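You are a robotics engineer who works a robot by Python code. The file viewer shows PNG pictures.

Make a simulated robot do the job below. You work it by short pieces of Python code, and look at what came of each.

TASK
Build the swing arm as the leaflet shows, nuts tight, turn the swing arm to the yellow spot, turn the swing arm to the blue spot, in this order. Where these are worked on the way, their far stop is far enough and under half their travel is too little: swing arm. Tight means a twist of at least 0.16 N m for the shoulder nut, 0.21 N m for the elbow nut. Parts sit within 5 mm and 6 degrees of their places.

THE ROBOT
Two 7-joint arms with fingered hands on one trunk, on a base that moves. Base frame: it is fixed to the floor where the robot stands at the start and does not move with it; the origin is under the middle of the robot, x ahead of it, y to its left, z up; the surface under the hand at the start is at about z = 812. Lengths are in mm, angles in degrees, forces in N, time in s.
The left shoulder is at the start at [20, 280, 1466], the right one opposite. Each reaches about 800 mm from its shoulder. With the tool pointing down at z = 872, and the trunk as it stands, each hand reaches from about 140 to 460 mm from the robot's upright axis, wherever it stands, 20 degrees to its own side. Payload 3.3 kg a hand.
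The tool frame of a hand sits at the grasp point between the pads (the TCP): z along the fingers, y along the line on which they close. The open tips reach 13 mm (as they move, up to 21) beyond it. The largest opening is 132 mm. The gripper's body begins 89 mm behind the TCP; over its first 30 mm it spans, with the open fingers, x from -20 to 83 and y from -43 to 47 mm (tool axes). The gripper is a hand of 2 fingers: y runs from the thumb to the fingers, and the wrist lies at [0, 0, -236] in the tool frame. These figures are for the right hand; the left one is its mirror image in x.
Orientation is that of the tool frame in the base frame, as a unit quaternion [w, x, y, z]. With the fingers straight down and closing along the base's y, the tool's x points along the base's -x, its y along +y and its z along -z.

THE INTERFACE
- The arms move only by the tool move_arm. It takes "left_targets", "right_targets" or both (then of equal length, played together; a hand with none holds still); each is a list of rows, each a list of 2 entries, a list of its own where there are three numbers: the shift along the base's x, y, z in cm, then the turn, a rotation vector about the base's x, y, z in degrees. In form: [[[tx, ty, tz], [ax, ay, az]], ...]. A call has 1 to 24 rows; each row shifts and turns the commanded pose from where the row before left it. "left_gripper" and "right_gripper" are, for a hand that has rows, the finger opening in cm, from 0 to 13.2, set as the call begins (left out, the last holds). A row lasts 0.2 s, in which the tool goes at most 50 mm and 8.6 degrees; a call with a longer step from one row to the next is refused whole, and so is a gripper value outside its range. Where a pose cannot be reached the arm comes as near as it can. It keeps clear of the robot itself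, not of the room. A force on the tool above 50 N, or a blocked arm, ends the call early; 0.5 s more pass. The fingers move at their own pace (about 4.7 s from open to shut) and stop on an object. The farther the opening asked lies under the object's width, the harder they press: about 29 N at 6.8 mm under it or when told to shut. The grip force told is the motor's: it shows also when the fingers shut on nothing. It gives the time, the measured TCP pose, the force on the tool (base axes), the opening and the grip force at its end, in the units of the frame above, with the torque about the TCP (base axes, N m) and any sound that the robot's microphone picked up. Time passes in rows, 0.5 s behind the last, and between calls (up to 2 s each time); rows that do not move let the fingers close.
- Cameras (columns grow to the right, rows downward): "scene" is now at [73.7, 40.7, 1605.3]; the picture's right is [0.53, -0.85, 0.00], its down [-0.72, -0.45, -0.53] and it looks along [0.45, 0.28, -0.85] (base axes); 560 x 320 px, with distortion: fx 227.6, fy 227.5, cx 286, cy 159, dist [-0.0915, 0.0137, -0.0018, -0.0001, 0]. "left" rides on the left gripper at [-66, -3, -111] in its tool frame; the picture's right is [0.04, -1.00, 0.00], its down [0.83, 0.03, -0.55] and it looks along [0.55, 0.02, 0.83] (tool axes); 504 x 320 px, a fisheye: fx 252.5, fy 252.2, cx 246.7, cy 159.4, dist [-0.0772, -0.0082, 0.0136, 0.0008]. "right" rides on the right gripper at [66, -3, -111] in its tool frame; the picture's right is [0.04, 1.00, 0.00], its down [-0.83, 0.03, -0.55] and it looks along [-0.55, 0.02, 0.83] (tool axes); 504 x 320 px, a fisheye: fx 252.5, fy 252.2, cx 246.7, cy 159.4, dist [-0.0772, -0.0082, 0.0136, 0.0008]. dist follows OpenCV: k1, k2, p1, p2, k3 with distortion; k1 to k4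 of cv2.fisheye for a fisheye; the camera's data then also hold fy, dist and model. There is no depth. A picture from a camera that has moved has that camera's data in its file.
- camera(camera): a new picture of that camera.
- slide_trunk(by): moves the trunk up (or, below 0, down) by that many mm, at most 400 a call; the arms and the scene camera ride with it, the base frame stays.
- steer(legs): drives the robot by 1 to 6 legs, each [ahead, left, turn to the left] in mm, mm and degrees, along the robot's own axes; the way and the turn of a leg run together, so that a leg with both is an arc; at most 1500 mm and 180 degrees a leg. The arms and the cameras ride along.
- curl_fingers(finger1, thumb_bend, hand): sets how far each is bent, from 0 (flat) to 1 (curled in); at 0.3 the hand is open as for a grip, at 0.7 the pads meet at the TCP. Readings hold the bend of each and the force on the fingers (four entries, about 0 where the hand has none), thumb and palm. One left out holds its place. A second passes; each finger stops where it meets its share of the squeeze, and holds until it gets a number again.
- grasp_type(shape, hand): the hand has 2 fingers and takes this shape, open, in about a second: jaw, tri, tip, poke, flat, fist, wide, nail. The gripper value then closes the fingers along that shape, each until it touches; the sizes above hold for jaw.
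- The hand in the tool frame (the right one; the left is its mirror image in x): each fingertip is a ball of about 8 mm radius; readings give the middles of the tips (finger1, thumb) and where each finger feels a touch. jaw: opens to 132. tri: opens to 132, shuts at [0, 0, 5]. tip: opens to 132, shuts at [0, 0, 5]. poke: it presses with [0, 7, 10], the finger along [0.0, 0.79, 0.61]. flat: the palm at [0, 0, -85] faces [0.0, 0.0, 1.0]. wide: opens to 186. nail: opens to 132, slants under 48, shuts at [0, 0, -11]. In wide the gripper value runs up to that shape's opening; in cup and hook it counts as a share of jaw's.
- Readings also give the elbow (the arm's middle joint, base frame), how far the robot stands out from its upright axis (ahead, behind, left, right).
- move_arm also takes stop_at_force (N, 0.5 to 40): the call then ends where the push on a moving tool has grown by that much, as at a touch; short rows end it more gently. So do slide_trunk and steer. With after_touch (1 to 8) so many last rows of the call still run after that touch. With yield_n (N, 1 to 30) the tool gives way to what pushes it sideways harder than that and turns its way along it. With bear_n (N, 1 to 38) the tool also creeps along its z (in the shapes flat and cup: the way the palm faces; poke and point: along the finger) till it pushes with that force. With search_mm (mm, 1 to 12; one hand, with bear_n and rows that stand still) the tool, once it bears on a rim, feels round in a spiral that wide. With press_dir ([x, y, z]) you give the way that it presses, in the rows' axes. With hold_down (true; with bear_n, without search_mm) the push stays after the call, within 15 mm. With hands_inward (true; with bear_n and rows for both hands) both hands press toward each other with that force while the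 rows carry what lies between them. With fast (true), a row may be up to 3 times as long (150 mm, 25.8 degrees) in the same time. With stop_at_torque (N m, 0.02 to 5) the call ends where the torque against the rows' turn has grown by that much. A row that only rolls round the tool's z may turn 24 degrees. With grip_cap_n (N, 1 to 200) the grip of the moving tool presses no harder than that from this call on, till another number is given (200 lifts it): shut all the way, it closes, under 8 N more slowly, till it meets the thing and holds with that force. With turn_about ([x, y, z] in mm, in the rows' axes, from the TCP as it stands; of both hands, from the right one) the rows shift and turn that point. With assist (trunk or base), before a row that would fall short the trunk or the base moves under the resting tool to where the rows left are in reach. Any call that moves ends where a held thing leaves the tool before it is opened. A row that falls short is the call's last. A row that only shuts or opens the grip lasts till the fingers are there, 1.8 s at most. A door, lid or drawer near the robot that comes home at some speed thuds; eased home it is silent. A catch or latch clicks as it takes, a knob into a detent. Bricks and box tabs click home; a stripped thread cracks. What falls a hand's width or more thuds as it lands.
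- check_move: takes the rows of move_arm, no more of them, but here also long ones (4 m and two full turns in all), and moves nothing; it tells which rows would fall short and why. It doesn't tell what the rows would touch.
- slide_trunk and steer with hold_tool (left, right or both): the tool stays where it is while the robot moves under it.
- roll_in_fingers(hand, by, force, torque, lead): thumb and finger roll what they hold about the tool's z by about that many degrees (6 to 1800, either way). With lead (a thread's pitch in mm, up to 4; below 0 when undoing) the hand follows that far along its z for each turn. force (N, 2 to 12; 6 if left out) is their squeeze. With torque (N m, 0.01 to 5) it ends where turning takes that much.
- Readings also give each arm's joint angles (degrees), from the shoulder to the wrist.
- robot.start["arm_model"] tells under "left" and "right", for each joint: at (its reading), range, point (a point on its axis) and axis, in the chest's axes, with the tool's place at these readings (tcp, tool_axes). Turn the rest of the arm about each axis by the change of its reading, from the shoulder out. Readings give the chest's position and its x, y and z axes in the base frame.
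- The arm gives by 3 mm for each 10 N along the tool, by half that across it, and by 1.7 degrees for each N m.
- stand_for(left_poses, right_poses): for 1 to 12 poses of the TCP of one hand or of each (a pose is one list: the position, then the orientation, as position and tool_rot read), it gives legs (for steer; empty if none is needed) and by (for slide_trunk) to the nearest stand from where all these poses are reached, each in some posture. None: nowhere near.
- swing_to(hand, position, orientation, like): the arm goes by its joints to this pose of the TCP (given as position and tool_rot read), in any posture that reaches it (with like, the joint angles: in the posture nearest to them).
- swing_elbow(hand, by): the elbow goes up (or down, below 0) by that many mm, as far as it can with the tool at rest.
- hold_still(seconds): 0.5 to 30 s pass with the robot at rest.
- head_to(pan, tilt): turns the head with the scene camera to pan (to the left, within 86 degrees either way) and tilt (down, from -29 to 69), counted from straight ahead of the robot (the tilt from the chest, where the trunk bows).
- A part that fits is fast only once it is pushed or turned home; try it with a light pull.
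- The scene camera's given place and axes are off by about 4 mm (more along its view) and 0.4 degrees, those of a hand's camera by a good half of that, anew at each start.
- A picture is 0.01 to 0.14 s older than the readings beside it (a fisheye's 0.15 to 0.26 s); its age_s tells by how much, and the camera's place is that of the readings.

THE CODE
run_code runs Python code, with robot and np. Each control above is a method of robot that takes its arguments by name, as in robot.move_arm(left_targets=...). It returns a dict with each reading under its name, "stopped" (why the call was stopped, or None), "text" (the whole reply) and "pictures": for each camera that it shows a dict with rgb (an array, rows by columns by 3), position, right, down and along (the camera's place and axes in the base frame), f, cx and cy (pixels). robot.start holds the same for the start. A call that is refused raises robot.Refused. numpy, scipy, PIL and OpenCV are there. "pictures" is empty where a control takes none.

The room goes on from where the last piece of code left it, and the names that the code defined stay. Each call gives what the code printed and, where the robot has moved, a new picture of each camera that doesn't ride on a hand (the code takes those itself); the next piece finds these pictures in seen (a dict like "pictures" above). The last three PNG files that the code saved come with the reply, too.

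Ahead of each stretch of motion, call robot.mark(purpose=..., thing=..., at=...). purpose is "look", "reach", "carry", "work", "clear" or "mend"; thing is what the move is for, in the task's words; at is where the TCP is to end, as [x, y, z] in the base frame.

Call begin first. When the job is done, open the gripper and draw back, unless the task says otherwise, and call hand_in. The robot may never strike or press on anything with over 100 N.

Request:
begin()

```text
The code runs in /workdir/runs/start0.
time: 0.0
left_position: [278.1, 430.3, 1218.0]
left_tool_rot: [-0.001, 0.001, 1.0, 0.0]
left_contact_force: [0.5, 0.2, 0.7]
left_wrist_torque: [-0.02, -0.01, -0.01]
left_width: 131.9
left_finger_force: 0.0
left_shape: jaw
left_bend: [0.3, 0.3]
left_finger forces: [0.0, 0.0, 0.1, 0.1, 0.1, 0.0]
left_fingertips: [[0.4, 74.7, 5.7], [0.7, -75.0, 4.7]]
left_joint angles: [-22.3, 124.3, 12.4, 127.2, -59.9, 16.7, -127.7]
left_elbow: [109.4, 516.6, 1609.1]
right_position: [347.6, 4.0, 1321.1]
right_tool_rot: [0.0, -0.001, 1.0, 0.0]
right_contact_force: [0.2, 0.2, 0.8]
right_wrist_torque: [0.01, 0.0, -0.03]
right_width: 131.9
right_finger_force: 0.1
right_shape: jaw
right_bend: [0.3, 0.3]
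right_finger forces: [0.1, 0.0, 0.1, 0.0, 0.0, 0.1]
right_fingertips: [[0.3, 73.9, 4.9], [-0.5, -74.5, 5.5]]
right_joint angles: [123.7, -12.3, -98.4, 74.7, -83.7, 35.7, 86.6]
right_elbow: [254.1, -190.9, 1615.9]
trunk travel left (down, up): [-746.0, 14.0]
robot x, y, heading: [2.0, 1.7, -0.1]
stands out: [389.0, 280.0, 598.0, 339.0]
chest position: [4.8, 3.4, 1464.6]
chest axes: [[1.0, 0.0, -0.0028], [0.0, 1.0, -0.0023], [0.0028, 0.0023, 1.0]]
head pan, tilt: [32.1, 58.0]
at 0 s; pictures: scene
```

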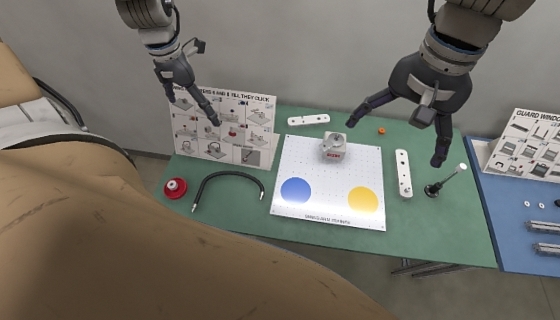

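```python
import cv2, json
from PIL import Image
print(robot.start.keys())
print(robot.start['arm_model'])
def save(p,name,s=2):
    im=Image.fromarray(p['rgb']); im=im.resize((im.width*s,im.height*s),Image.LANCZOS); im.save(name)
P={}
for c in ['scene','left','right']:
    r=robot.camera(camera=c); p=r['pictures'][c]; P[c]=p
    print({k:v for k,v in p.items() if k!='rgb'})
    save(p,c+'.png',3)
```

```text
dict_keys(['stopped', 'text', 'time', 'left_position', 'left_tool_rot', 'left_contact_force', 'left_wrist_torque', 'left_width', 'left_finger_force', 'left_shape', 'left_bend', 'left_finger forces', 'left_fingertips', 'left_joint angles', 'left_elbow', 'right_position', 'right_tool_rot', 'right_contact_force', 'right_wrist_torque', 'right_width', 'right_finger_force', 'right_shape', 'right_bend', 'right_finger forces', 'right_fingertips', 'right_joint angles', 'right_elbow', 'trunk travel left (down, up)', 'robot x, y, heading', 'stands out', 'chest position', 'chest axes', 'head pan, tilt', 'pictures', 'arm_model'])
{'left': {'at': [-22.34, 124.28, 12.41, 127.21, -59.93, 16.74, -127.74], 'range': [[-66.0, 170.0], [-23.0, 147.0], [-147.0, 147.0], [2.0, 144.0], [-84.0, 84.0], [-115.0, 115.0], [-172.0, 172.0]], 'point': [[15.6, 210.8, 1.4], [15.6, 276.9, 1.6], [34.1, 349.0, 47.3], [105.0, 513.8, 148.2], [254.1, 412.5, 61.7], [270.6, 425.2, -6.0], [270.8, 425.4, -61.0]], 'axis': [[0.0, -1.0, -0.0023], [0.9261, 0.0009, -0.3773], [-0.2125, -0.8252, -0.5234], [-0.1054, 0.5519, -0.8272], [-0.7567, -0.5843, -0.2934], [-0.6112, 0.7915, 0.0002], [-0.0044, -0.0036, 1.0]], 'slides': [False, False, False, False, False, False, False], 'tcp': [271.6, 426.0, -242.4], 'tool_axes': [[-1.0, 0.001, -0.0043], [0.001, 1.0, 0.0036], [0.0044, 0.0036, -1.0]]}, 'right': {'at': [123.67, -12.31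, -98.4, 74.67, -83.74, 35.71, 86.56], 'range': [[-66.0, 170.0], [-23.0, 147.0], [-147.0, 147.0], [2.0, 144.0], [-84.0, 84.0], [-115.0, 115.0], [-172.0, 172.0]], 'point': [[15.6, -217.5, 0.5], [15.6, -283.5, 0.3], [86.5, -265.0, 47.9], [249.2, -194.4, 152.2], [296.6, -0.1, 152.2], [338.2, -2.4, 94.9], [338.5, -2.2, 39.9]], 'axis': [[0.0, -1.0, -0.0023], [0.5569, 0.0019, -0.8305], [0.8114, 0.212, 0.5446], [-0.5768, 0.1408, 0.8046], [0.8074, -0.0512, 0.5878], [0.0603, 0.9982, 0.0041], [0.0053, 0.0038, -1.0]], 'slides': [False, False, False, False, False, False, False], 'tcp': [339.4, -1.5, -141.4], 'tool_axes': [[-1.0, 0.0003, -0.0053], [0.0003, 1.0, 0.0038], [0.0053, 0.0038, -1.0]]}}
{'position': array([  73.7,   40.7, 1605.3]), 'right': array([ 5.320e-01, -8.467e-01,  3.000e-04]), 'down': array([-0.7193, -0.4522, -0.5275]), 'along': array([ 0.4468,  0.2804, -0.8496]), 'f': 227.6, 'cx': 286.0, 'cy': 159.0, 'fy': 227.5, 'dist': array([-0.0915,  0.0137, -0.0018, -0.0001,  0.    ]), 'model': 'radial', 'age_s': 0.038}
{'position': array([ 344.7,  427.8, 1328.9]), 'right': array([-0.0412, -0.9991,  0.0021]), 'down': array([-0.831 ,  0.0355,  0.5551]), 'along': array([-0.5546,  0.0211, -0.8318]), 'f': 252.5, 'cx': 246.7, 'cy': 159.4, 'fy': 252.2, 'dist': array([-0.0772, -0.0082,  0.0136,  0.0008]), 'model': 'fisheye', 'age_s': 0.177}
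{'position': array([ 280.3,    2.4, 1432.1]), 'right': array([-4.010e-02,  9.992e-01, -6.000e-04]), 'down': array([0.8331, 0.0339, 0.552 ]), 'along': array([ 0.5516,  0.0216, -0.8338]), 'f': 252.5, 'cx': 246.7, 'cy': 159.4, 'fy': 252.2, 'dist': array([-0.0772, -0.0082,  0.0136,  0.0008]), 'model': 'fisheye', 'age_s': 0.235}
at 0 s; pictures: scene.png, left.png, right.png
```

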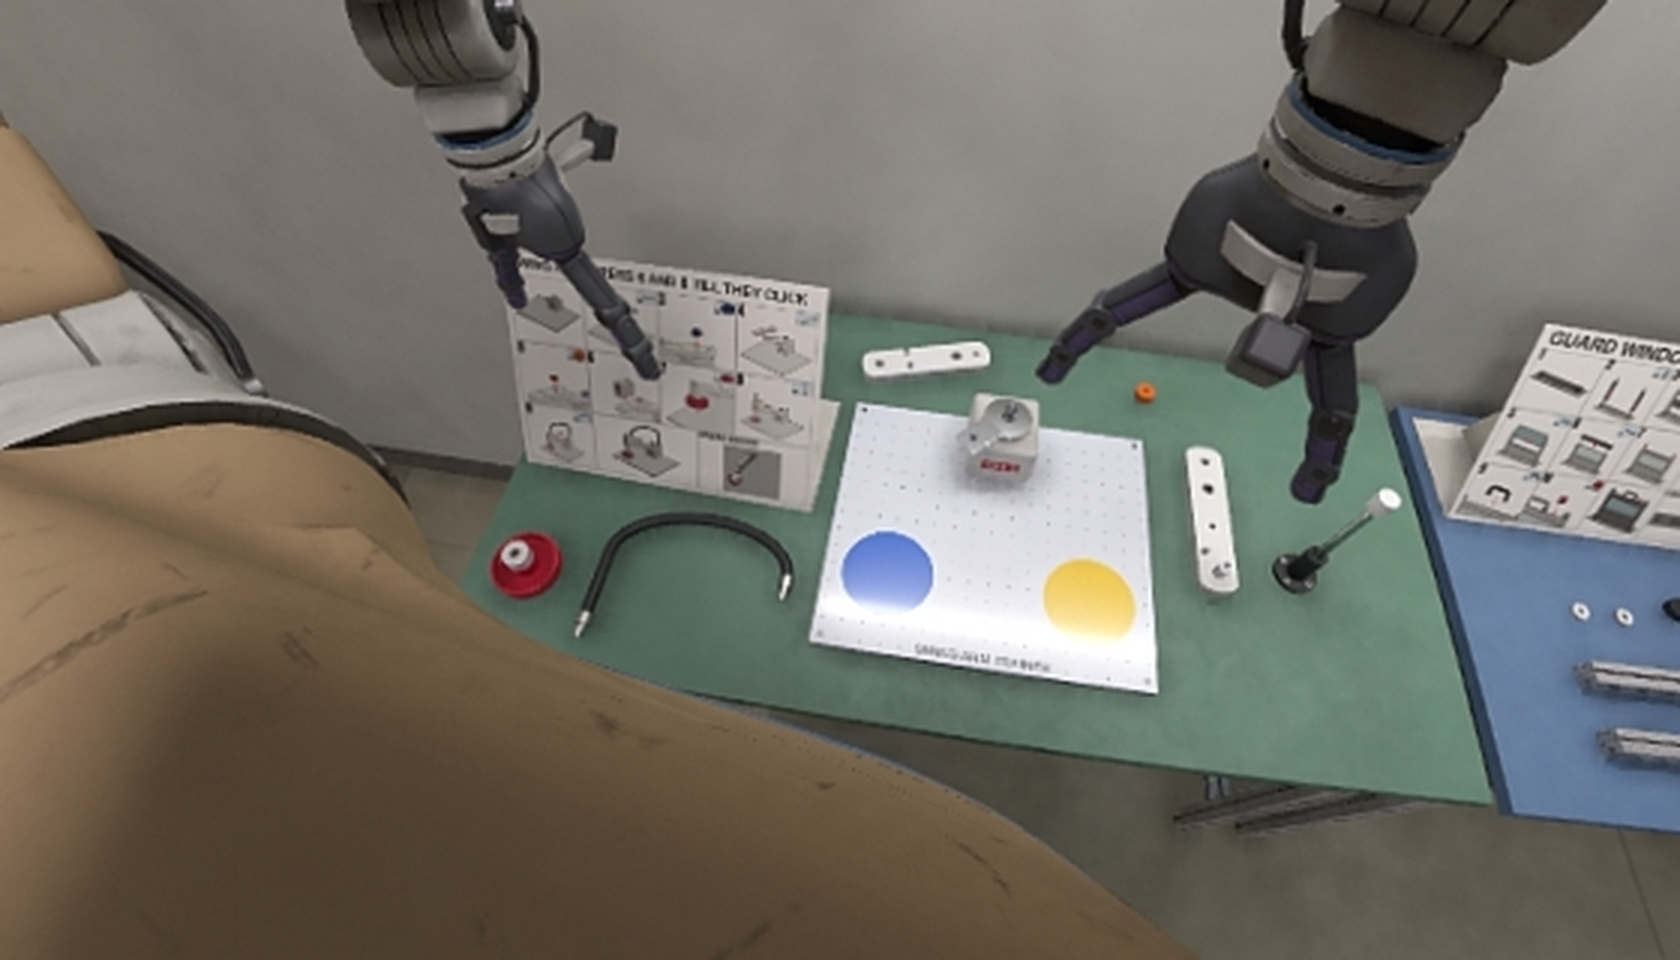

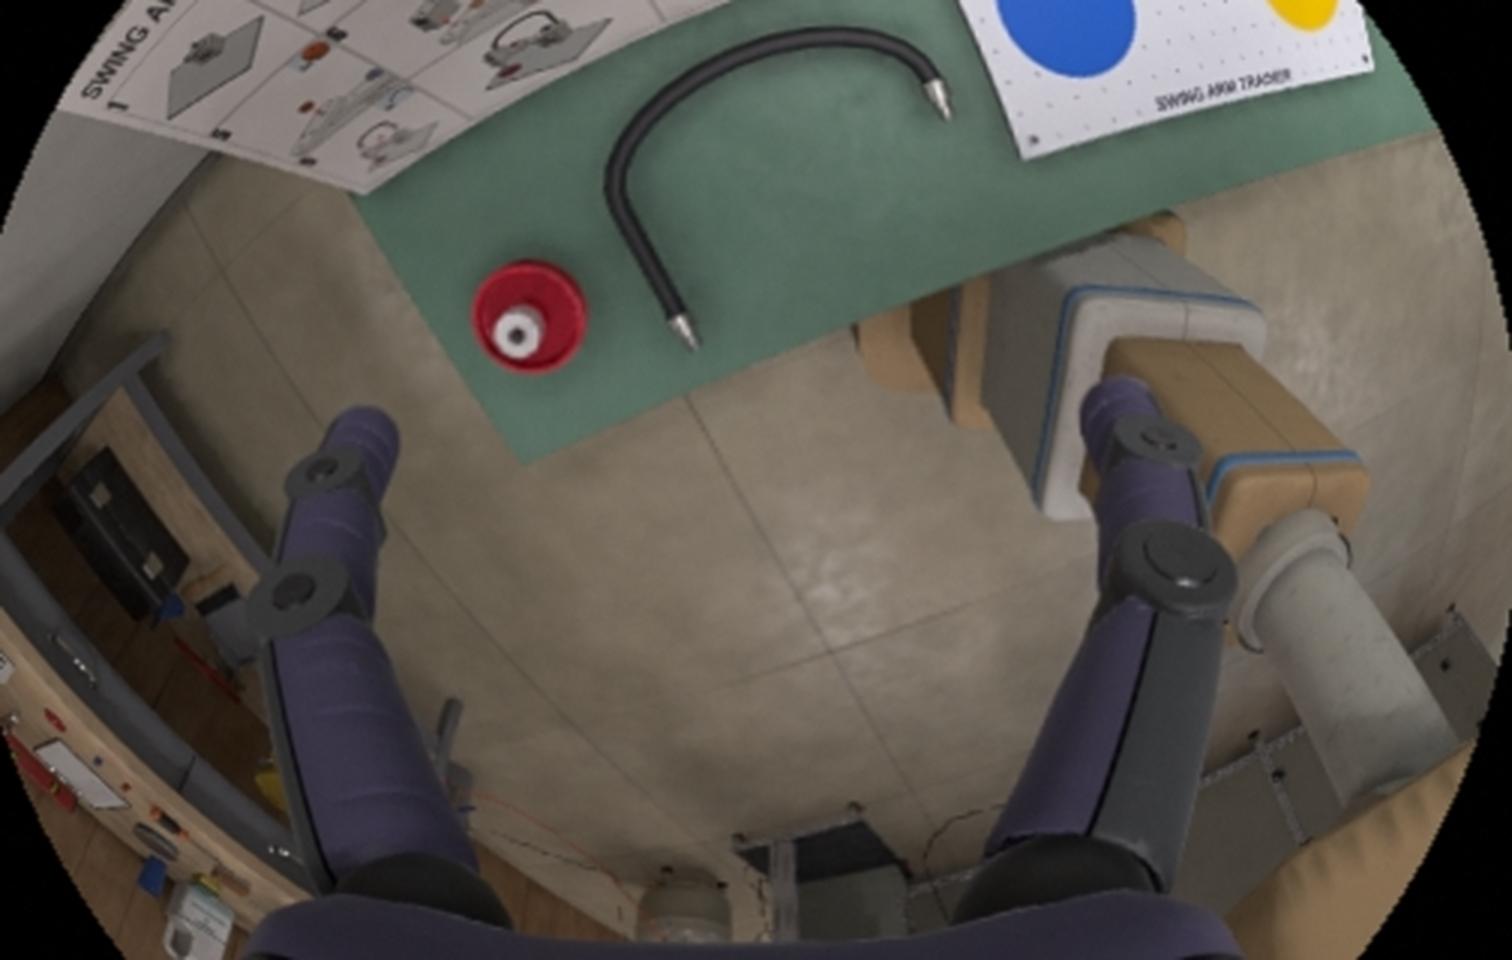

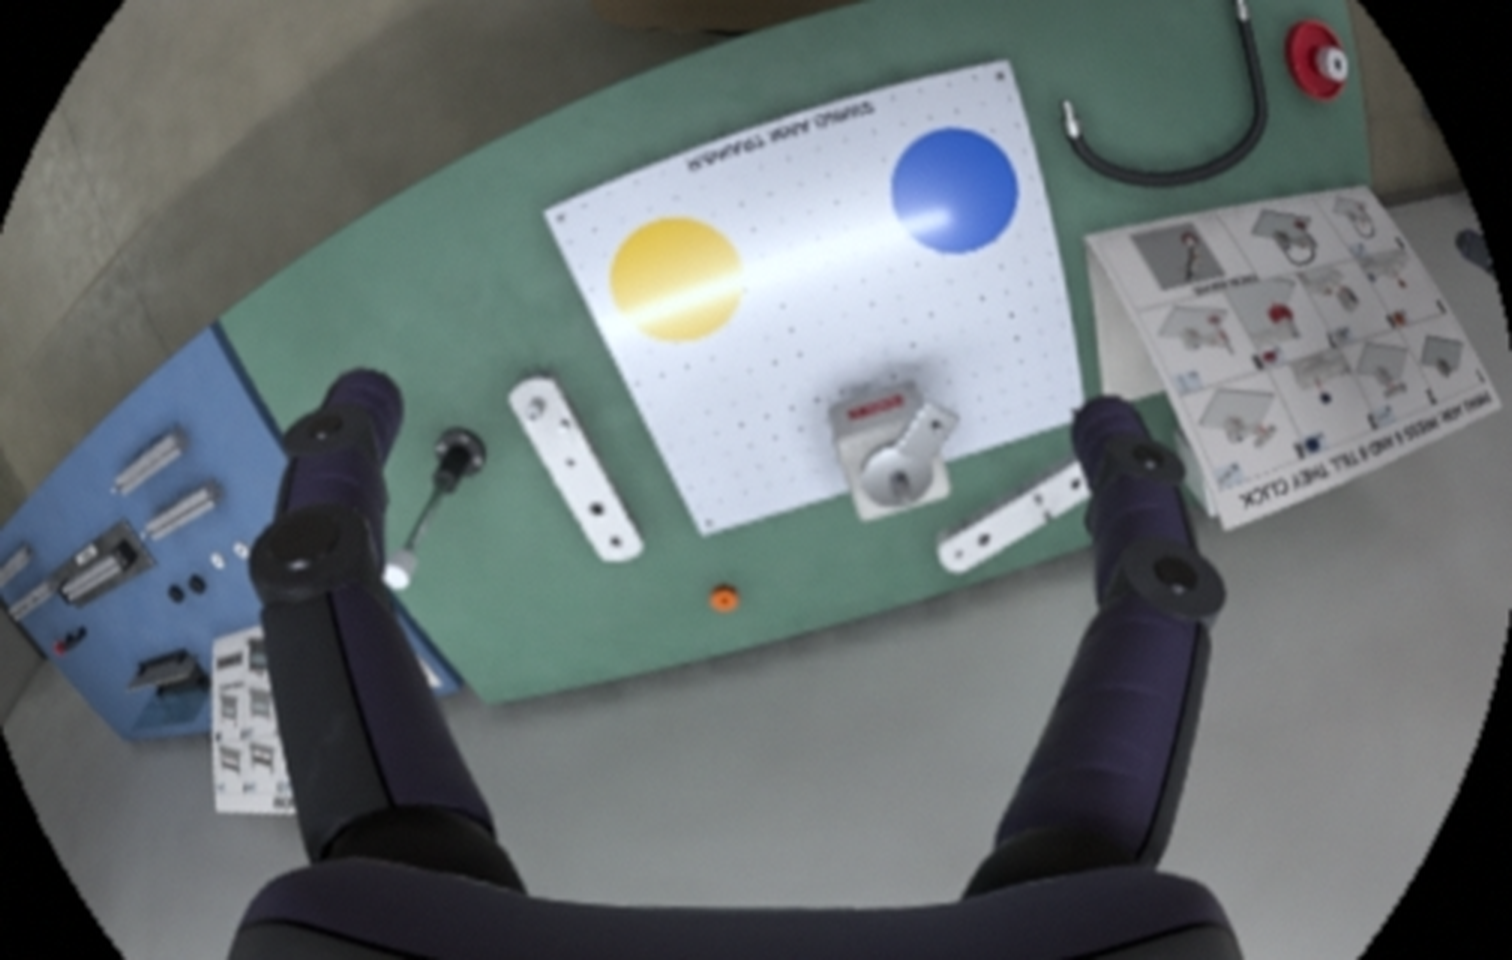

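```python
from scipy.spatial.transform import Rotation as Rot
def Kof(p): return np.array([[p['f'],0,p['cx']],[0,p.get('fy',p['f']),p['cy']],[0,0,1.]])
def ray(p,u,v):
    pt=np.array([[[u,v]]],float)
    if p['model']=='fisheye':
        # own inversion
        x=(u-p['cx'])/p['f']; y=(v-p['cy'])/p['fy']; td=np.hypot(x,y); k=p['dist']; t=td
        for i in range(30):
            f=t*(1+k[0]*t**2+k[1]*t**4+k[2]*t**6+k[3]*t**8)-td
            df=1+3*k[0]*t**2+5*k[1]*t**4+7*k[2]*t**6+9*k[3]*t**8
            t-=f/df
        s=np.sin(t)/max(td,1e-9); d=np.array([x*s,y*s,np.cos(t)])
    else:
        q=cv2.undistortPointsIter(pt,Kof(p),np.array(p['dist']),None,None,(3,100,1e-9))[0,0]; d=np.array([q[0],q[1],1.])
    w=d[0]*np.array(p['right'])+d[1]*np.array(p['down'])+d[2]*np.array(p['along'])
    return np.array(p['position'],float), w/np.linalg.norm(w)
def onz(p,u,v,z):
    o,d=ray(p,u,v); return o+d*(z-o[2])/d[2]
def proj(p,X):
    X=np.atleast_2d(np.array(X,float)); D=X-np.array(p['position'])
    c=np.stack([D@p['right'],D@p['down'],D@p['along']],1)
    if p['model']=='fisheye':
        r=np.hypot(c[:,0],c[:,1]); t=np.arctan2(r,c[:,2]); k=p['dist']
        td=t*(1+k[0]*t**2+k[1]*t**4+k[2]*t**6+k[3]*t**8); s=td/np.maximum(r,1e-9)
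        return np.stack([p['cx']+p['f']*c[:,0]*s,p['cy']+p['fy']*c[:,1]*s],1)
    x=c[:,0]/c[:,2]; y=c[:,1]/c[:,2]; k1,k2,p1,p2,k3=p['dist']; r2=x*x+y*y
    g=1+k1*r2+k2*r2**2+k3*r2**3
    xd=x*g+2*p1*x*y+p2*(r2+2*x*x); yd=y*g+p1*(r2+2*y*y)+2*p2*x*y
    return np.stack([p['cx']+p['f']*xd,p['cy']+p['fy']*yd],1)
def tri(obs):
    A=np.zeros((3,3));b=np.zeros(3);R=[]
    for p,u,v in obs:
        o,d=ray(p,u,v); M=np.eye(3)-np.outer(d,d); A+=M;b+=M@o;R.append((o,M))
    X=np.linalg.solve(A,b)
    return X,[round(float(np.linalg.norm(M@(X-o))),1) for o,M in R]
def rect(p,O,ex,ey,w,h,s,name=None):
    # plane picture: origin O top-left, ex right, ey down, s px per mm
    uu,vv=np.meshgrid(np.arange(int(w*s))/s,np.arange(int(h*s))/s)
    X=np.array(O)+uu.reshape(-1,1)*np.array(ex)+vv.reshape(-1,1)*np.array(ey)
    q=proj(p,X).astype(np.float32).reshape(uu.shape+(2,))
    im=cv2.remap(p['rgb'],q[...,0],q[...,1],cv2.INTER_CUBIC)
    if name: Image.fromarray(im).save(name)
    return im
def crop(p,u0,v0,u1,v1,s,name):
    im=Image.fromarray(p['rgb'][v0:v1,u0:u1]); im=im.resize((im.width*s,im.height*s),Image.BICUBIC); im.save(name)
np.set_printoptions(precision=1,suppress=True)
S=P['scene'];L=P['left'];Rr=P['right']
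def t3(x): return (x+0.5)/3-0.5
pairs={'board fl':((811,640),(1008,60)),'board fr':((1157,692),(545,212)),'board br':((1143,440),(703,536)),
'orange':((1144,392),(724,600)),'stud':((1011,408),(901,490)),'leaf tr':((829,289),(1224,529)),'leaf br':((812,510),(1087,239)),'leaf bl':((529,460),(1367,187)),
'red':((515,552),(1337,64)),'white top':((1387,499),(397,577)),'link1 h':((1208,489),(597,509)),'link2 h':((956,355),(984,540)),'link2 h2':((879,363),(1076,484))}
for k,(a,b) in pairs.items():
    print(k,*tri([(S,t3(a[0]),t3(a[1])),(Rr,t3(b[0]),t3(b[1]))]))
crop(S,160,75,290,180,10,'a.png')
```

```text
board fl [263.4 224.8 819. ] [3.3, 3.3]
board fr [ 419.6 -150.8  828.8] [4.2, 4.2]
board br [796.7 -15.9 770.8] [3.9, 3.9]
orange [1032.6   10.5  620.7] [4.4, 4.4]
stud [655.9 164.1 877.8] [3.3, 3.3]
leaf tr [ 565.   390.5 1050.4] [0.8, 0.8]
leaf br [419.  331.4 799.7] [2.1, 2.1]
leaf bl [266.5 717.8 806.6] [1.8, 1.8]
red [148.6 596.7 843.7] [3.1, 3.1]
white top [ 622.7 -233.4 1054.1] [2.8, 2.8]
link1 h [ 711.  -116.6  840.2] [5.0, 5.0]
link2 h [793.7 306.5 770.5] [2.2, 2.2]
link2 h2 [704.5 399.1 780.7] [2.0, 2.0]
at 0 s; pictures: a.png
```

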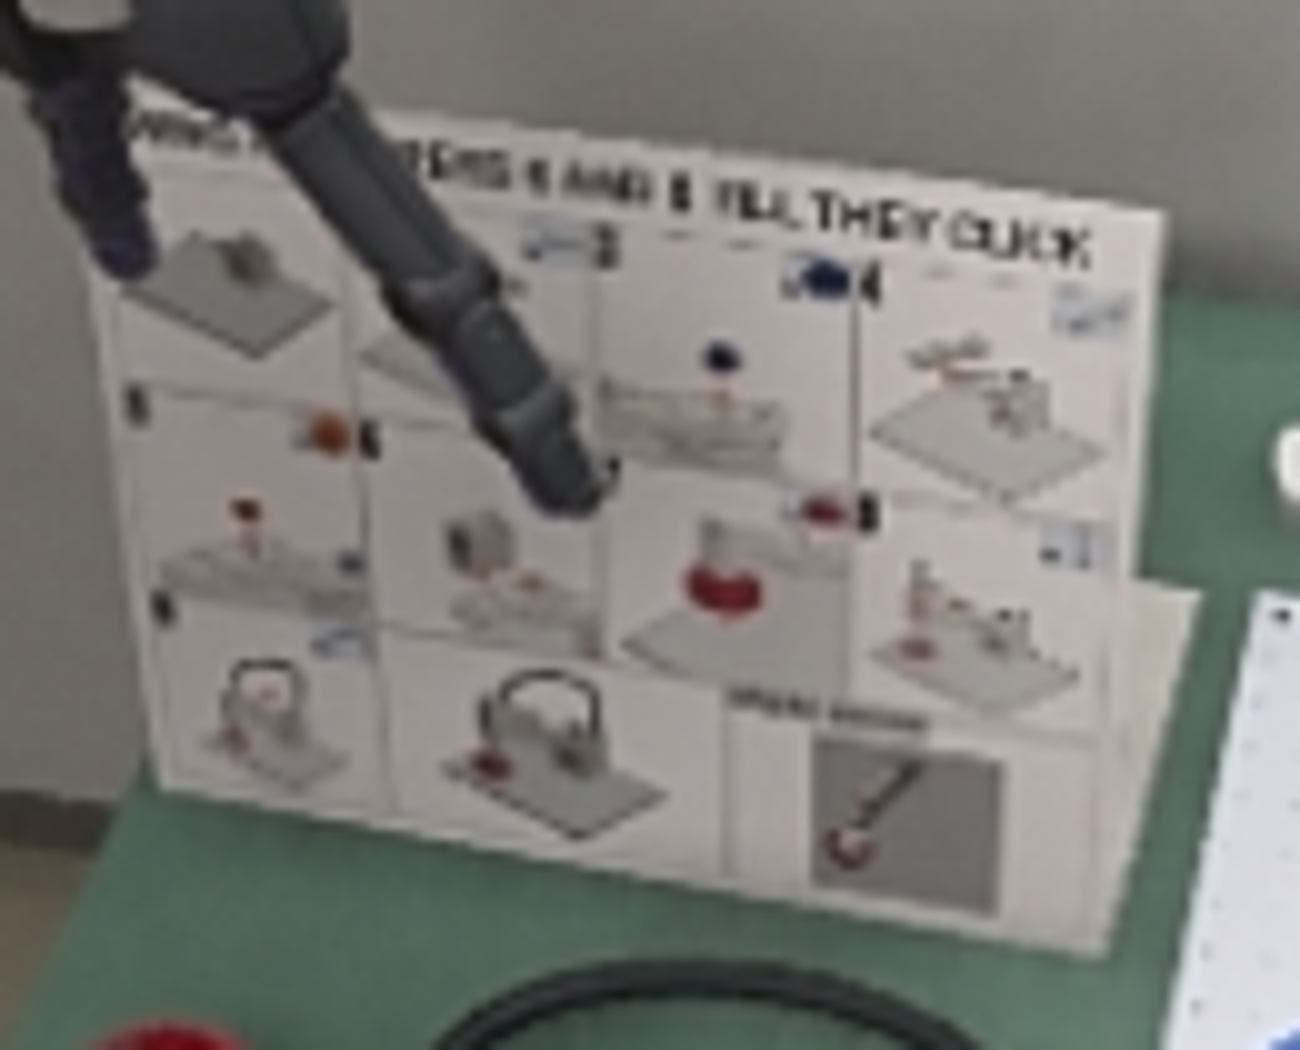

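```python
for k,(u,v) in {'tbl fr':(1492,803),'tbl br':(1378,388),'tbl f':(900,747),'tbl l':(462,585),'bfl':(811,640),'bfr':(1157,692),'bbr':(1143,440),'bbl':(857,402),'orange':(1144,392)}.items():
    print(k,onz(S,t3(u),t3(v),812))
print(onz(L,t3(526),t3(466),812),onz(L,t3(365),t3(194),812),onz(L,t3(1023),t3(159),812))
for k,(u,v) in {'bfl':(1008,60),'bfr':(545,212),'bbr':(703,536),'orange':(724,600),'tbl br':(492,703)}.items(): print(k,onz(Rr,t3(u),t3(v),812))
rect(S,[1000,1000,812],[0,-1,0],[-1,0,0],1600,1100,0.9,'a.png')
rect(Rr,[1000,1000,812],[0,-1,0],[-1,0,0],1600,1100,0.9,'b.png')
```

```text
tbl fr [ 503.7 -544.1  812. ]
tbl br [1068.7 -304.5  812. ]
tbl f [216.4  76.2 812. ]
tbl l [ 81.6 647.9 812. ]
bfl [266.6 229.5 812. ]
bfr [ 426.2 -150.6  812. ]
bbr [762.8  -9.7 812. ]
bbl [600.7 375.  812. ]
orange [849.4  19.  812. ]
[ 21.  620.5 812. ] [272.1 714.9 812. ] [267.6 227.6 812. ]
bfl [262.  224.1 812. ]
bfr [ 424.2 -159.5  812. ]
bbr [762.8 -18.2 812. ]
orange [852.3   6.  812. ]
tbl br [1069.9 -305.8  812. ]
at 0 s; pictures: a.png, b.png
```

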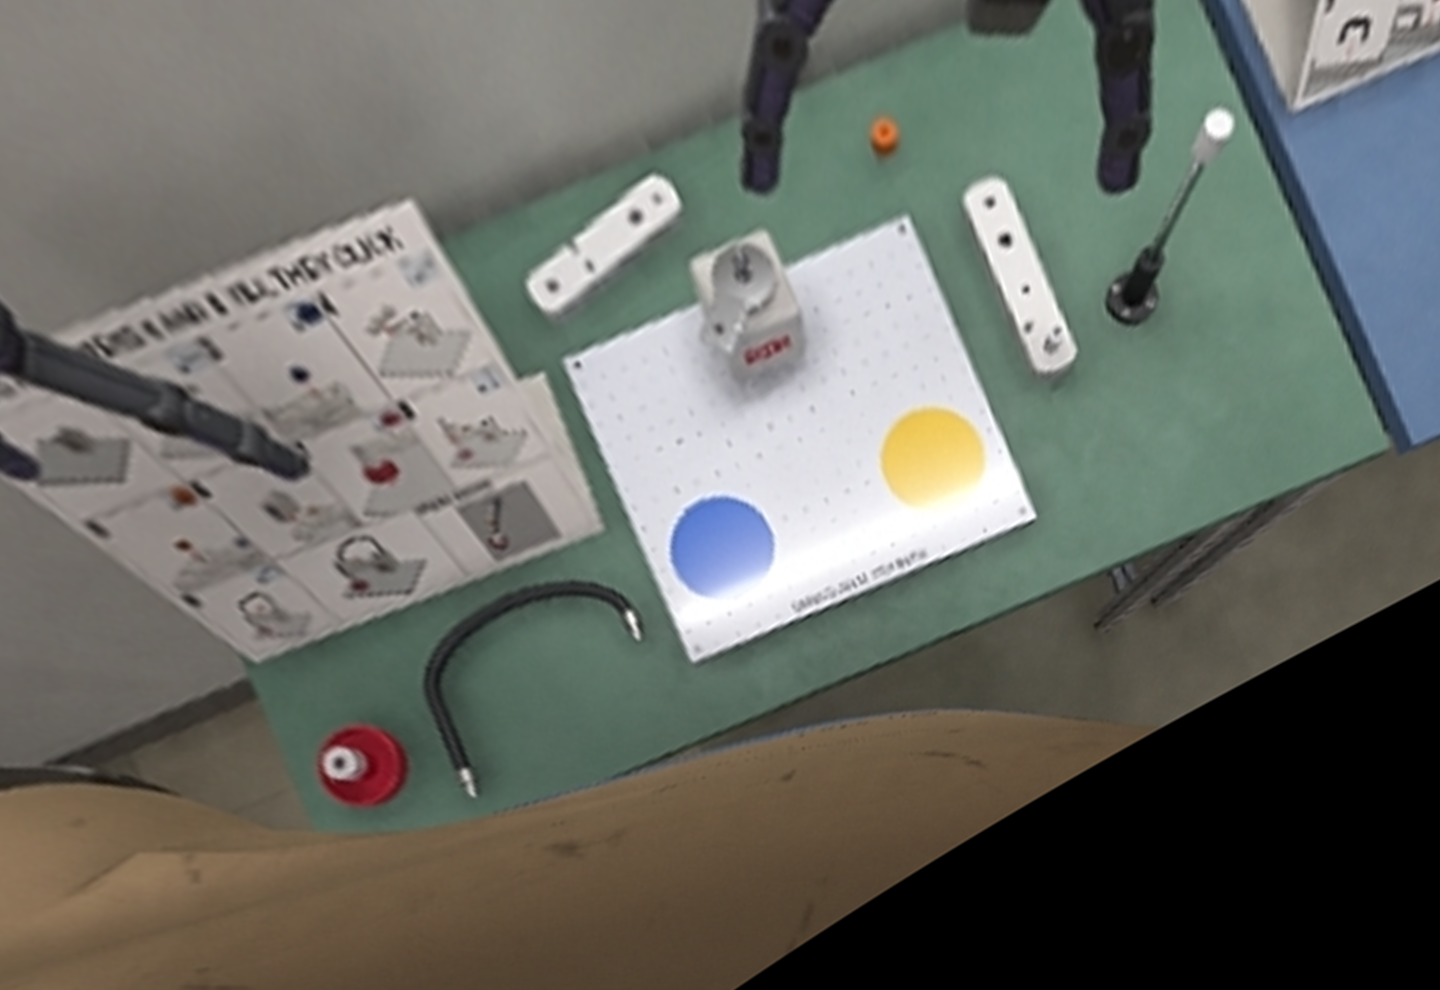

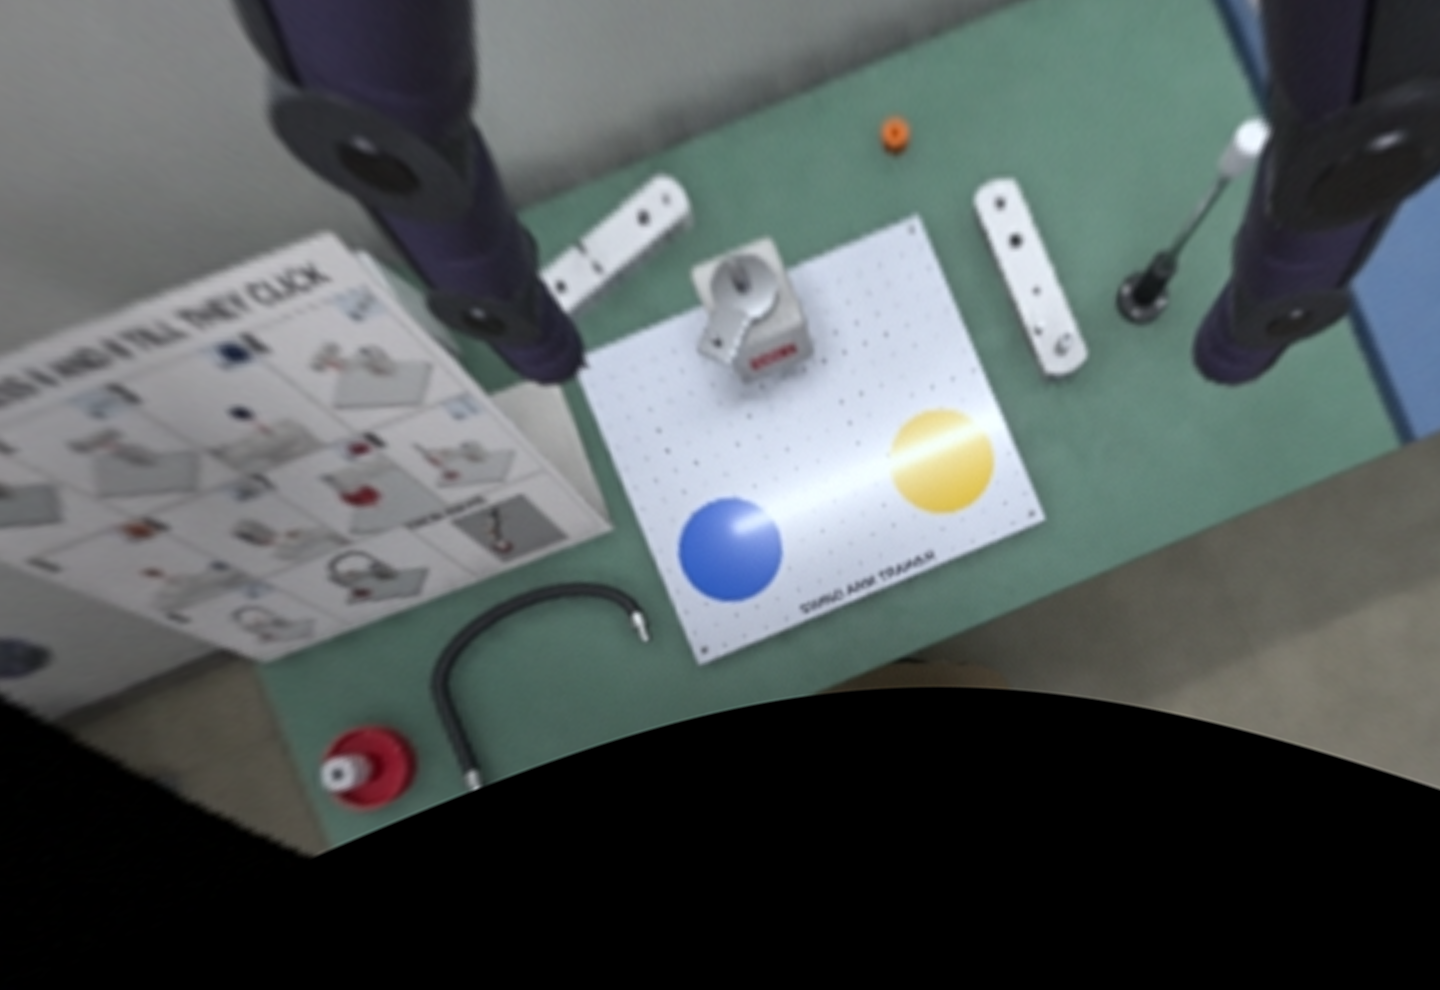

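```python
def q2R(q): return Rot.from_quat([q[1],q[2],q[3],q[0]]).as_matrix()
def R2q(R):
    q=Rot.from_matrix(R).as_quat(); return [float(q[3]),float(q[0]),float(q[1]),float(q[2])]
def Rax(ax,deg):
    ax=np.array(ax,float); return Rot.from_rotvec(ax/np.linalg.norm(ax)*np.radians(deg)).as_matrix()
Rz=lambda d:Rax([0,0,1],d)
R0=np.diag([-1.,1,-1])
TH=22.8
EX=np.array([np.cos(np.radians(TH)),np.sin(np.radians(TH)),0]);EY=np.array([-EX[1],EX[0],0]);EZ=np.array([0,0,1.])
def T(x,y,z): return EX*x+EY*y+EZ*z
def iT(p): p=np.array(p,float); return np.array([p@EX,p@EY,p[2]])
last=dict(robot.start)
def upd(r):
    for k,v in r.items():
        if k!='pictures': last[k]=v
    return r
def cam(c):
    r=upd(robot.camera(camera=c)); return r['pictures'][c]
def pose(h): return np.array(last[h+'_position'],float), q2R(last[h+'_tool_rot'])
def path_rows(p0,Ra,way,step=40,ang=8):
    rows=[]
    for (p1,Rb) in way:
        p1=np.array(p1,float); Rb=Ra if Rb is None else Rb
        rv=np.degrees(Rot.from_matrix(Rb@Ra.T).as_rotvec()); d=p1-p0
        n=max(1,int(np.ceil(max(np.linalg.norm(d)/step,np.linalg.norm(rv)/ang))))
        rows+=[[list(map(float,d/n/10)),list(map(float,rv/n))]]*n
        p0,Ra=p1,Rb
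    return rows
def show(h,r=None):
    r=r or last
    print(h,'t',r.get('time'),'stop:',r.get('stopped'),'| pos',r[h+'_position'],'T',iT(r[h+'_position']),'q',r[h+'_tool_rot'],'F',r[h+'_contact_force'],'M',r[h+'_wrist_torque'],'w',r[h+'_width'],'gf',r[h+'_finger_force'],'J',r[h+'_joint angles'])
def go(h,way,step=40,ang=8,grip=None,**kw):
    p0,Ra=pose(h); rows=path_rows(p0,Ra,way,step,ang)
    for i in range(0,len(rows),24):
        a={h+'_targets':rows[i:i+24]}
        if grip is not None and i==0: a[h+'_gripper']=grip
        r=upd(robot.move_arm(**a,**kw))
        if r['stopped']: break
    show(h,r); return r
def chk(h,way):
    p0,Ra=pose(h); rows=path_rows(p0,Ra,way,150,30)
    r=robot.check_move(**{h+'_targets':rows}); print(r['text']); return r
CAM={'left':np.array([-66,-3,-111.]),'right':np.array([66,-3,-111.])}
Lbl=np.array([270,716,812.]);Lbr=onz(S,t3(812),t3(510),812);print(Lbr)
Ltr=np.array([565,390.5,1050.4])
le=(Lbr-Lbl)/np.linalg.norm(Lbr-Lbl); lu=Ltr-Lbr; lu-=le*(lu@le); LH=np.linalg.norm(lu); lu/=LH; LW=np.linalg.norm(Lbr-Lbl); ln=np.cross(le,lu)
print(le*100,lu*100,ln*100,LW,LH)
Rl=Rax(EY,-22)@Rz(TH-180)@R0
print(Rl@np.array([.55,.02,.83])*100)
C=Lbl+le*LW/2+lu*LH/2+ln*235
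pl=C-Rl@CAM['left'];print(pl)
p0,Ra=pose('left')
for sg in (-1,1):
    mid=Rax(EY,-11)@Rz((TH+sg*180)/2)@R0
    chk('left',[((p0+pl)/2,mid),(pl,Rl)])
print(robot.stand_for(right_poses=[[850,12,825]+R2q(Rz(TH)@R0)]))
print(robot.stand_for(left_poses=[[715,330,830]+R2q(Rz(TH-180)@R0)]))
```

```text
[415.2 328.8 812. ]
[ 35.1 -93.6   0. ] [52.6 19.7 82.7] [-77.5 -29.   56.2] 413.5617728937883 288.205596656952
[ 76.4  30.  -56.4]
[332.3 519.6 985.1]
left hand would fall short: row 2, 3, 4, 5, 6 (row 2: joint 2, 7 at its end (1 is at the shoulder); short by 8.0 mm and 5.0 degrees; another posture of the arm reaches the last pose; with assist the robot looks for a place from which the rows are in reach)
left fingertips at the last pose, as now bent (base frame): [[362.0, 452.0, 982.0], [304.0, 590.0, 982.0]]
left hand would fall short: row 7, 8 (row 7: joint 1 at its end (1 is at the shoulder); short by 7.0 mm and 5.0 degrees; another posture of the arm reaches the last pose; with assist the robot looks for a place from which the rows are in reach)
left fingertips at the last pose, as now bent (base frame): [[362.0, 452.0, 982.0], [305.0, 590.0, 982.0]]
{'stopped': None, 'text': 'legs: [[150.0, 75.0, 0.0], [0.0, 0.0, 60.0]]\nby: -400.0', 'legs': [[150.0, 75.0, 0.0], [0.0, 0.0, 60.0]], 'by': -400.0, 'pictures': {}}
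{'stopped': None, 'text': 'legs: [[150.0, -75.0, 0.0], [0.0, 0.0, -30.0]]\nby: -300.0', 'legs': [[150.0, -75.0, 0.0], [0.0, 0.0, -30.0]], 'by': -300.0, 'pictures': {}}
at 0 s; pictures: scene
```

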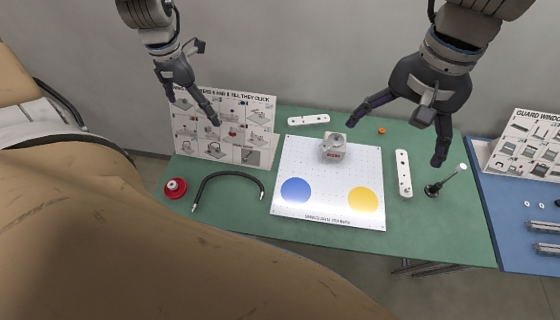

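```python
from scipy.optimize import least_squares
AM=robot.start['arm_model']
def rodr(a,t):
    K=np.array([[0,-a[2],a[1]],[a[2],0,-a[0]],[-a[1],a[0],0]]); return np.eye(3)+np.sin(t)*K+(1-np.cos(t))*K@K
for h in AM:
    m=AM[h]; m['A']=np.array([np.array(a)/np.linalg.norm(a) for a in m['axis']]); m['Pn']=np.array(m['point']); m['rg']=np.array(m['range'])
def fk(h,q,pts=False):
    m=AM[h]; R=np.eye(3); t=np.zeros(3); J=[]
    for i in range(7):
        p=m['Pn'][i]; J.append(R@p+t); Ri=rodr(m['A'][i],np.radians(q[i]-m['at'][i]))
        t=t+R@(p-Ri@p); R=R@Ri
    out=(R@np.array(m['tcp'])+t,R@np.array(m['tool_axes']).T)
    return out+(np.array(J),) if pts else out
def chest(): return np.array(last['chest position']),np.array(last['chest axes']).T
def ik(h,p,R,ch=None,q0=None,n=12,wm=0.02,wq=0.0):
    cp,cR=ch or chest(); pc=cR.T@(np.array(p)-cp); Rc=cR.T@R; rg=AM[h]['rg']; mid=rg.mean(1); hw=(rg[:,1]-rg[:,0])/2
    def f(q):
        a,B=fk(h,q); e=[(a-pc),np.degrees(Rot.from_matrix(B@Rc.T).as_rotvec())*3,wm*50*((q-mid)/hw)**3]
        if q0 is not None: e.append(wq*(q-np.array(q0)))
        return np.concatenate(e)
    rs=np.random.RandomState(0); out=[]
    for i in range(n):
        s=np.clip(q0,rg[:,0]+.5,rg[:,1]-.5) if (q0 is not None and i==0) else mid+hw*rs.uniform(-.8,.8,7)
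        r=least_squares(f,s,bounds=(rg[:,0],rg[:,1]),max_nfev=60)
        err=np.linalg.norm(r.fun[:6]); mg=np.min(hw-np.abs(r.x-mid))
        if not any(np.abs(r.x-o[0]).max()<8 for o in out): out.append((r.x,err,mg,r.cost))
    out.sort(key=lambda o:o[3]); return out
def pik(h,*a,**k):
    o=ik(h,*a,**k)
    for q,e,m,c in o[:4]: print(h,q,'err %.1f margin %.0f'%(e,m),'elbow',fk(h,q,1)[2][3])
    return o
import time;t0=time.time()
o=pik('left',pl,Rl);print(time.time()-t0)
print(fk('left',[0]*7,1));print(fk('right',[0]*7,1))
for dz in (-600,-500,-400,-300,-200):
    res=[]
    for x in (400,450,500,550,600):
        o=ik('right',[x,-150,dz],R0,ch=(np.zeros(3),np.eye(3)),n=4); res.append((x,round(o[0][1]),round(o[0][2])))
    print(dz,res)
```

```text
left [ 23.7  75.2 -60.3  98.1 -35.6 -29.9  27.3] err 0.0 margin 46 elbow [ 68.3 552.3 -82.2]
left [  6.3  71.  -35.9  97.5 -41.1 -32.5  21.7] err 0.0 margin 43 elbow [  50.7  547.1 -105. ]
left [ -5.3  62.9 -14.3  96.5 -48.5 -36.9  13.6] err 0.0 margin 36 elbow [  30.6  533.2 -138.7]
left [ -7.9  57.9  -5.8  96.  -52.3 -39.6   9. ] err 0.0 margin 32 elbow [  22.3  522.4 -157.5]
0.7530460357666016
(array([  18. ,  278.7, -794.8]), array([[-0.,  1.,  0.],
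       [ 1.,  0.,  0.],
       [ 0.,  0., -1.]]), array([[  15.6,  210.8,    1.4],
       [  15.6,  276.9,    1.6],
       [  15.8,  277. ,  -85.7],
       [  44.8,  277.5, -289.5],
       [  17.2,  278. , -487.5],
       [  17.3,  278.2, -558.4],
       [  17.5,  278.3, -613.4]]))
(array([  18. , -281.6, -795.9]), array([[ 0.,  1.,  0.],
       [ 1., -0.,  0.],
       [ 0.,  0., -1.]]), array([[  15.6, -217.5,    0.5],
       [  15.6, -283.5,    0.4],
       [  15.8, -283.3,  -87. ],
       [  44.8, -282.9, -290.7],
       [  17.1, -282.4, -488.8],
       [  17.3, -282.2, -559.6],
       [  17.4, -282.1, -614.6]]))
-600 [(400, 0, 20), (450, 14, 10), (500, 40, 10), (550, 69, 10), (600, 99, 10)]
-500 [(400, 0, 18), (450, 0, 20), (500, 3, 10), (550, 31, 10), (600, 60, 10)]
-400 [(400, 0, 20), (450, 0, 15), (500, 0, 6), (550, 7, 10), (600, 36, 10)]
-300 [(400, 0, 21), (450, 0, 20), (500, 0, 14), (550, 14, 0), (600, 24, 10)]
-200 [(400, 50, 0), (450, 64, 0), (500, 0, 5), (550, 18, 0), (600, 41, 0)]
at 0 s; pictures: none, as the robot has not moved
```

```python
def jpath(h,q1,q0=None,n=11):
    q0=np.array(q0 if q0 is not None else last[h+'_joint angles']); cp,cR=chest(); out=[]
    for s in np.linspace(0,1,n):
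        a,B,J=fk(h,q0+(np.array(q1)-q0)*s,1); out.append((cp+cR@a,cR@B,cp+J@cR.T))
    return out
for q1 in ([23.7,75.2,-60.3,98.1,-35.6,-29.9,27.3],[6.3,71,-35.9,97.5,-41.1,-32.5,21.7],[-5.3,62.9,-14.3,96.5,-48.5,-36.9,13.6]):
    print(q1)
    for a,B,J in jpath('left',q1):
        tips=[a+B@np.array([0,s*83,13]) for s in (1,-1)]
        print(a,[round((t-Lbl)@ln) for t in tips])
```

```text
[23.7, 75.2, -60.3, 98.1, -35.6, -29.9, 27.3]
[ 276.1  428.9 1220.7] [277, 325]
[ 291.2  452.6 1209.4] [275, 275]
[ 302.5  475.9 1194.8] [272, 229]
[ 310.4  497.2 1176.4] [266, 190]
[ 315.5  515.2 1154.1] [254, 157]
[ 318.6  528.6 1128.2] [236, 133]
[ 320.5  536.8 1099.8] [213, 116]
[ 322.1  539.6 1069.9] [185, 105]
[ 324.1  537.1 1039.9] [155, 100]
[ 327.1  530.3 1011.1] [123, 98]
[331.9 520.3 985. ] [93, 98]
[6.3, 71, -35.9, 97.5, -41.1, -32.5, 21.7]
[ 276.1  428.9 1220.7] [277, 325]
[ 294.9  447.5 1208.9] [272, 275]
[ 310.1  467.1 1194.8] [266, 229]
[ 321.7  486.4 1177.6] [257, 188]
[ 329.8  504.1 1157.1] [244, 154]
[ 334.7  518.8 1133.2] [227, 128]
[ 337.1  529.4 1106.3] [205, 109]
[ 337.4  535.2 1077.1] [179, 98]
[ 336.4  535.5 1046.5] [150, 94]
[ 334.7  530.2 1015.5] [121, 94]
[332.9 519.6 985.3] [92, 98]
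[-5.3, 62.9, -14.3, 96.5, -48.5, -36.9, 13.6]
[ 276.1  428.9 1220.7] [277, 325]
[ 299.2  443.6 1209.1] [268, 275]
[ 318.6  460.5 1196. ] [259, 228]
[ 333.7  478.5 1180.2] [248, 186]
[ 344.4  496.1 1161.2] [234, 151]
[ 350.8  511.9 1138.6] [216, 123]
[ 353.1  524.5 1112.5] [195, 104]
[ 351.8  532.5 1083.3] [171, 92]
[ 347.5  534.9 1051.6] [144, 88]
[ 340.6  530.9 1018.4] [118, 90]
[331.9 520.2 984.9] [92, 98]
at 0 s; pictures: none, as the robot has not moved
```

```python
robot.mark(purpose='look',thing='leaflet',at=list(map(float,pl)))
r=upd(robot.swing_to(hand='left',position=list(map(float,pl)),orientation=R2q(Rl),like=[15,73,-48,98,-38,-31,24]));show('left',r)
A=cam('left');save(A,'a.png',3)
rect(A,Lbl+lu*(LH+10)-le*10,le,-lu,LW+20,LH+20,4,'b.png');
```

```text
left t 3.7 stop: None | pos [332.5, 519.8, 985.8] T [508.  350.3 985.8] q [-0.039, 0.962, 0.196, 0.186] F [0.6, -0.3, 0.8] M [0.01, 0.07, 0.01] w 131.9 gf 0.0 J [13.6, 73.9, -46.9, 99.3, -38.8, -31.9, 25.7]
at 4 s; pictures: scene, a.png, b.png
```

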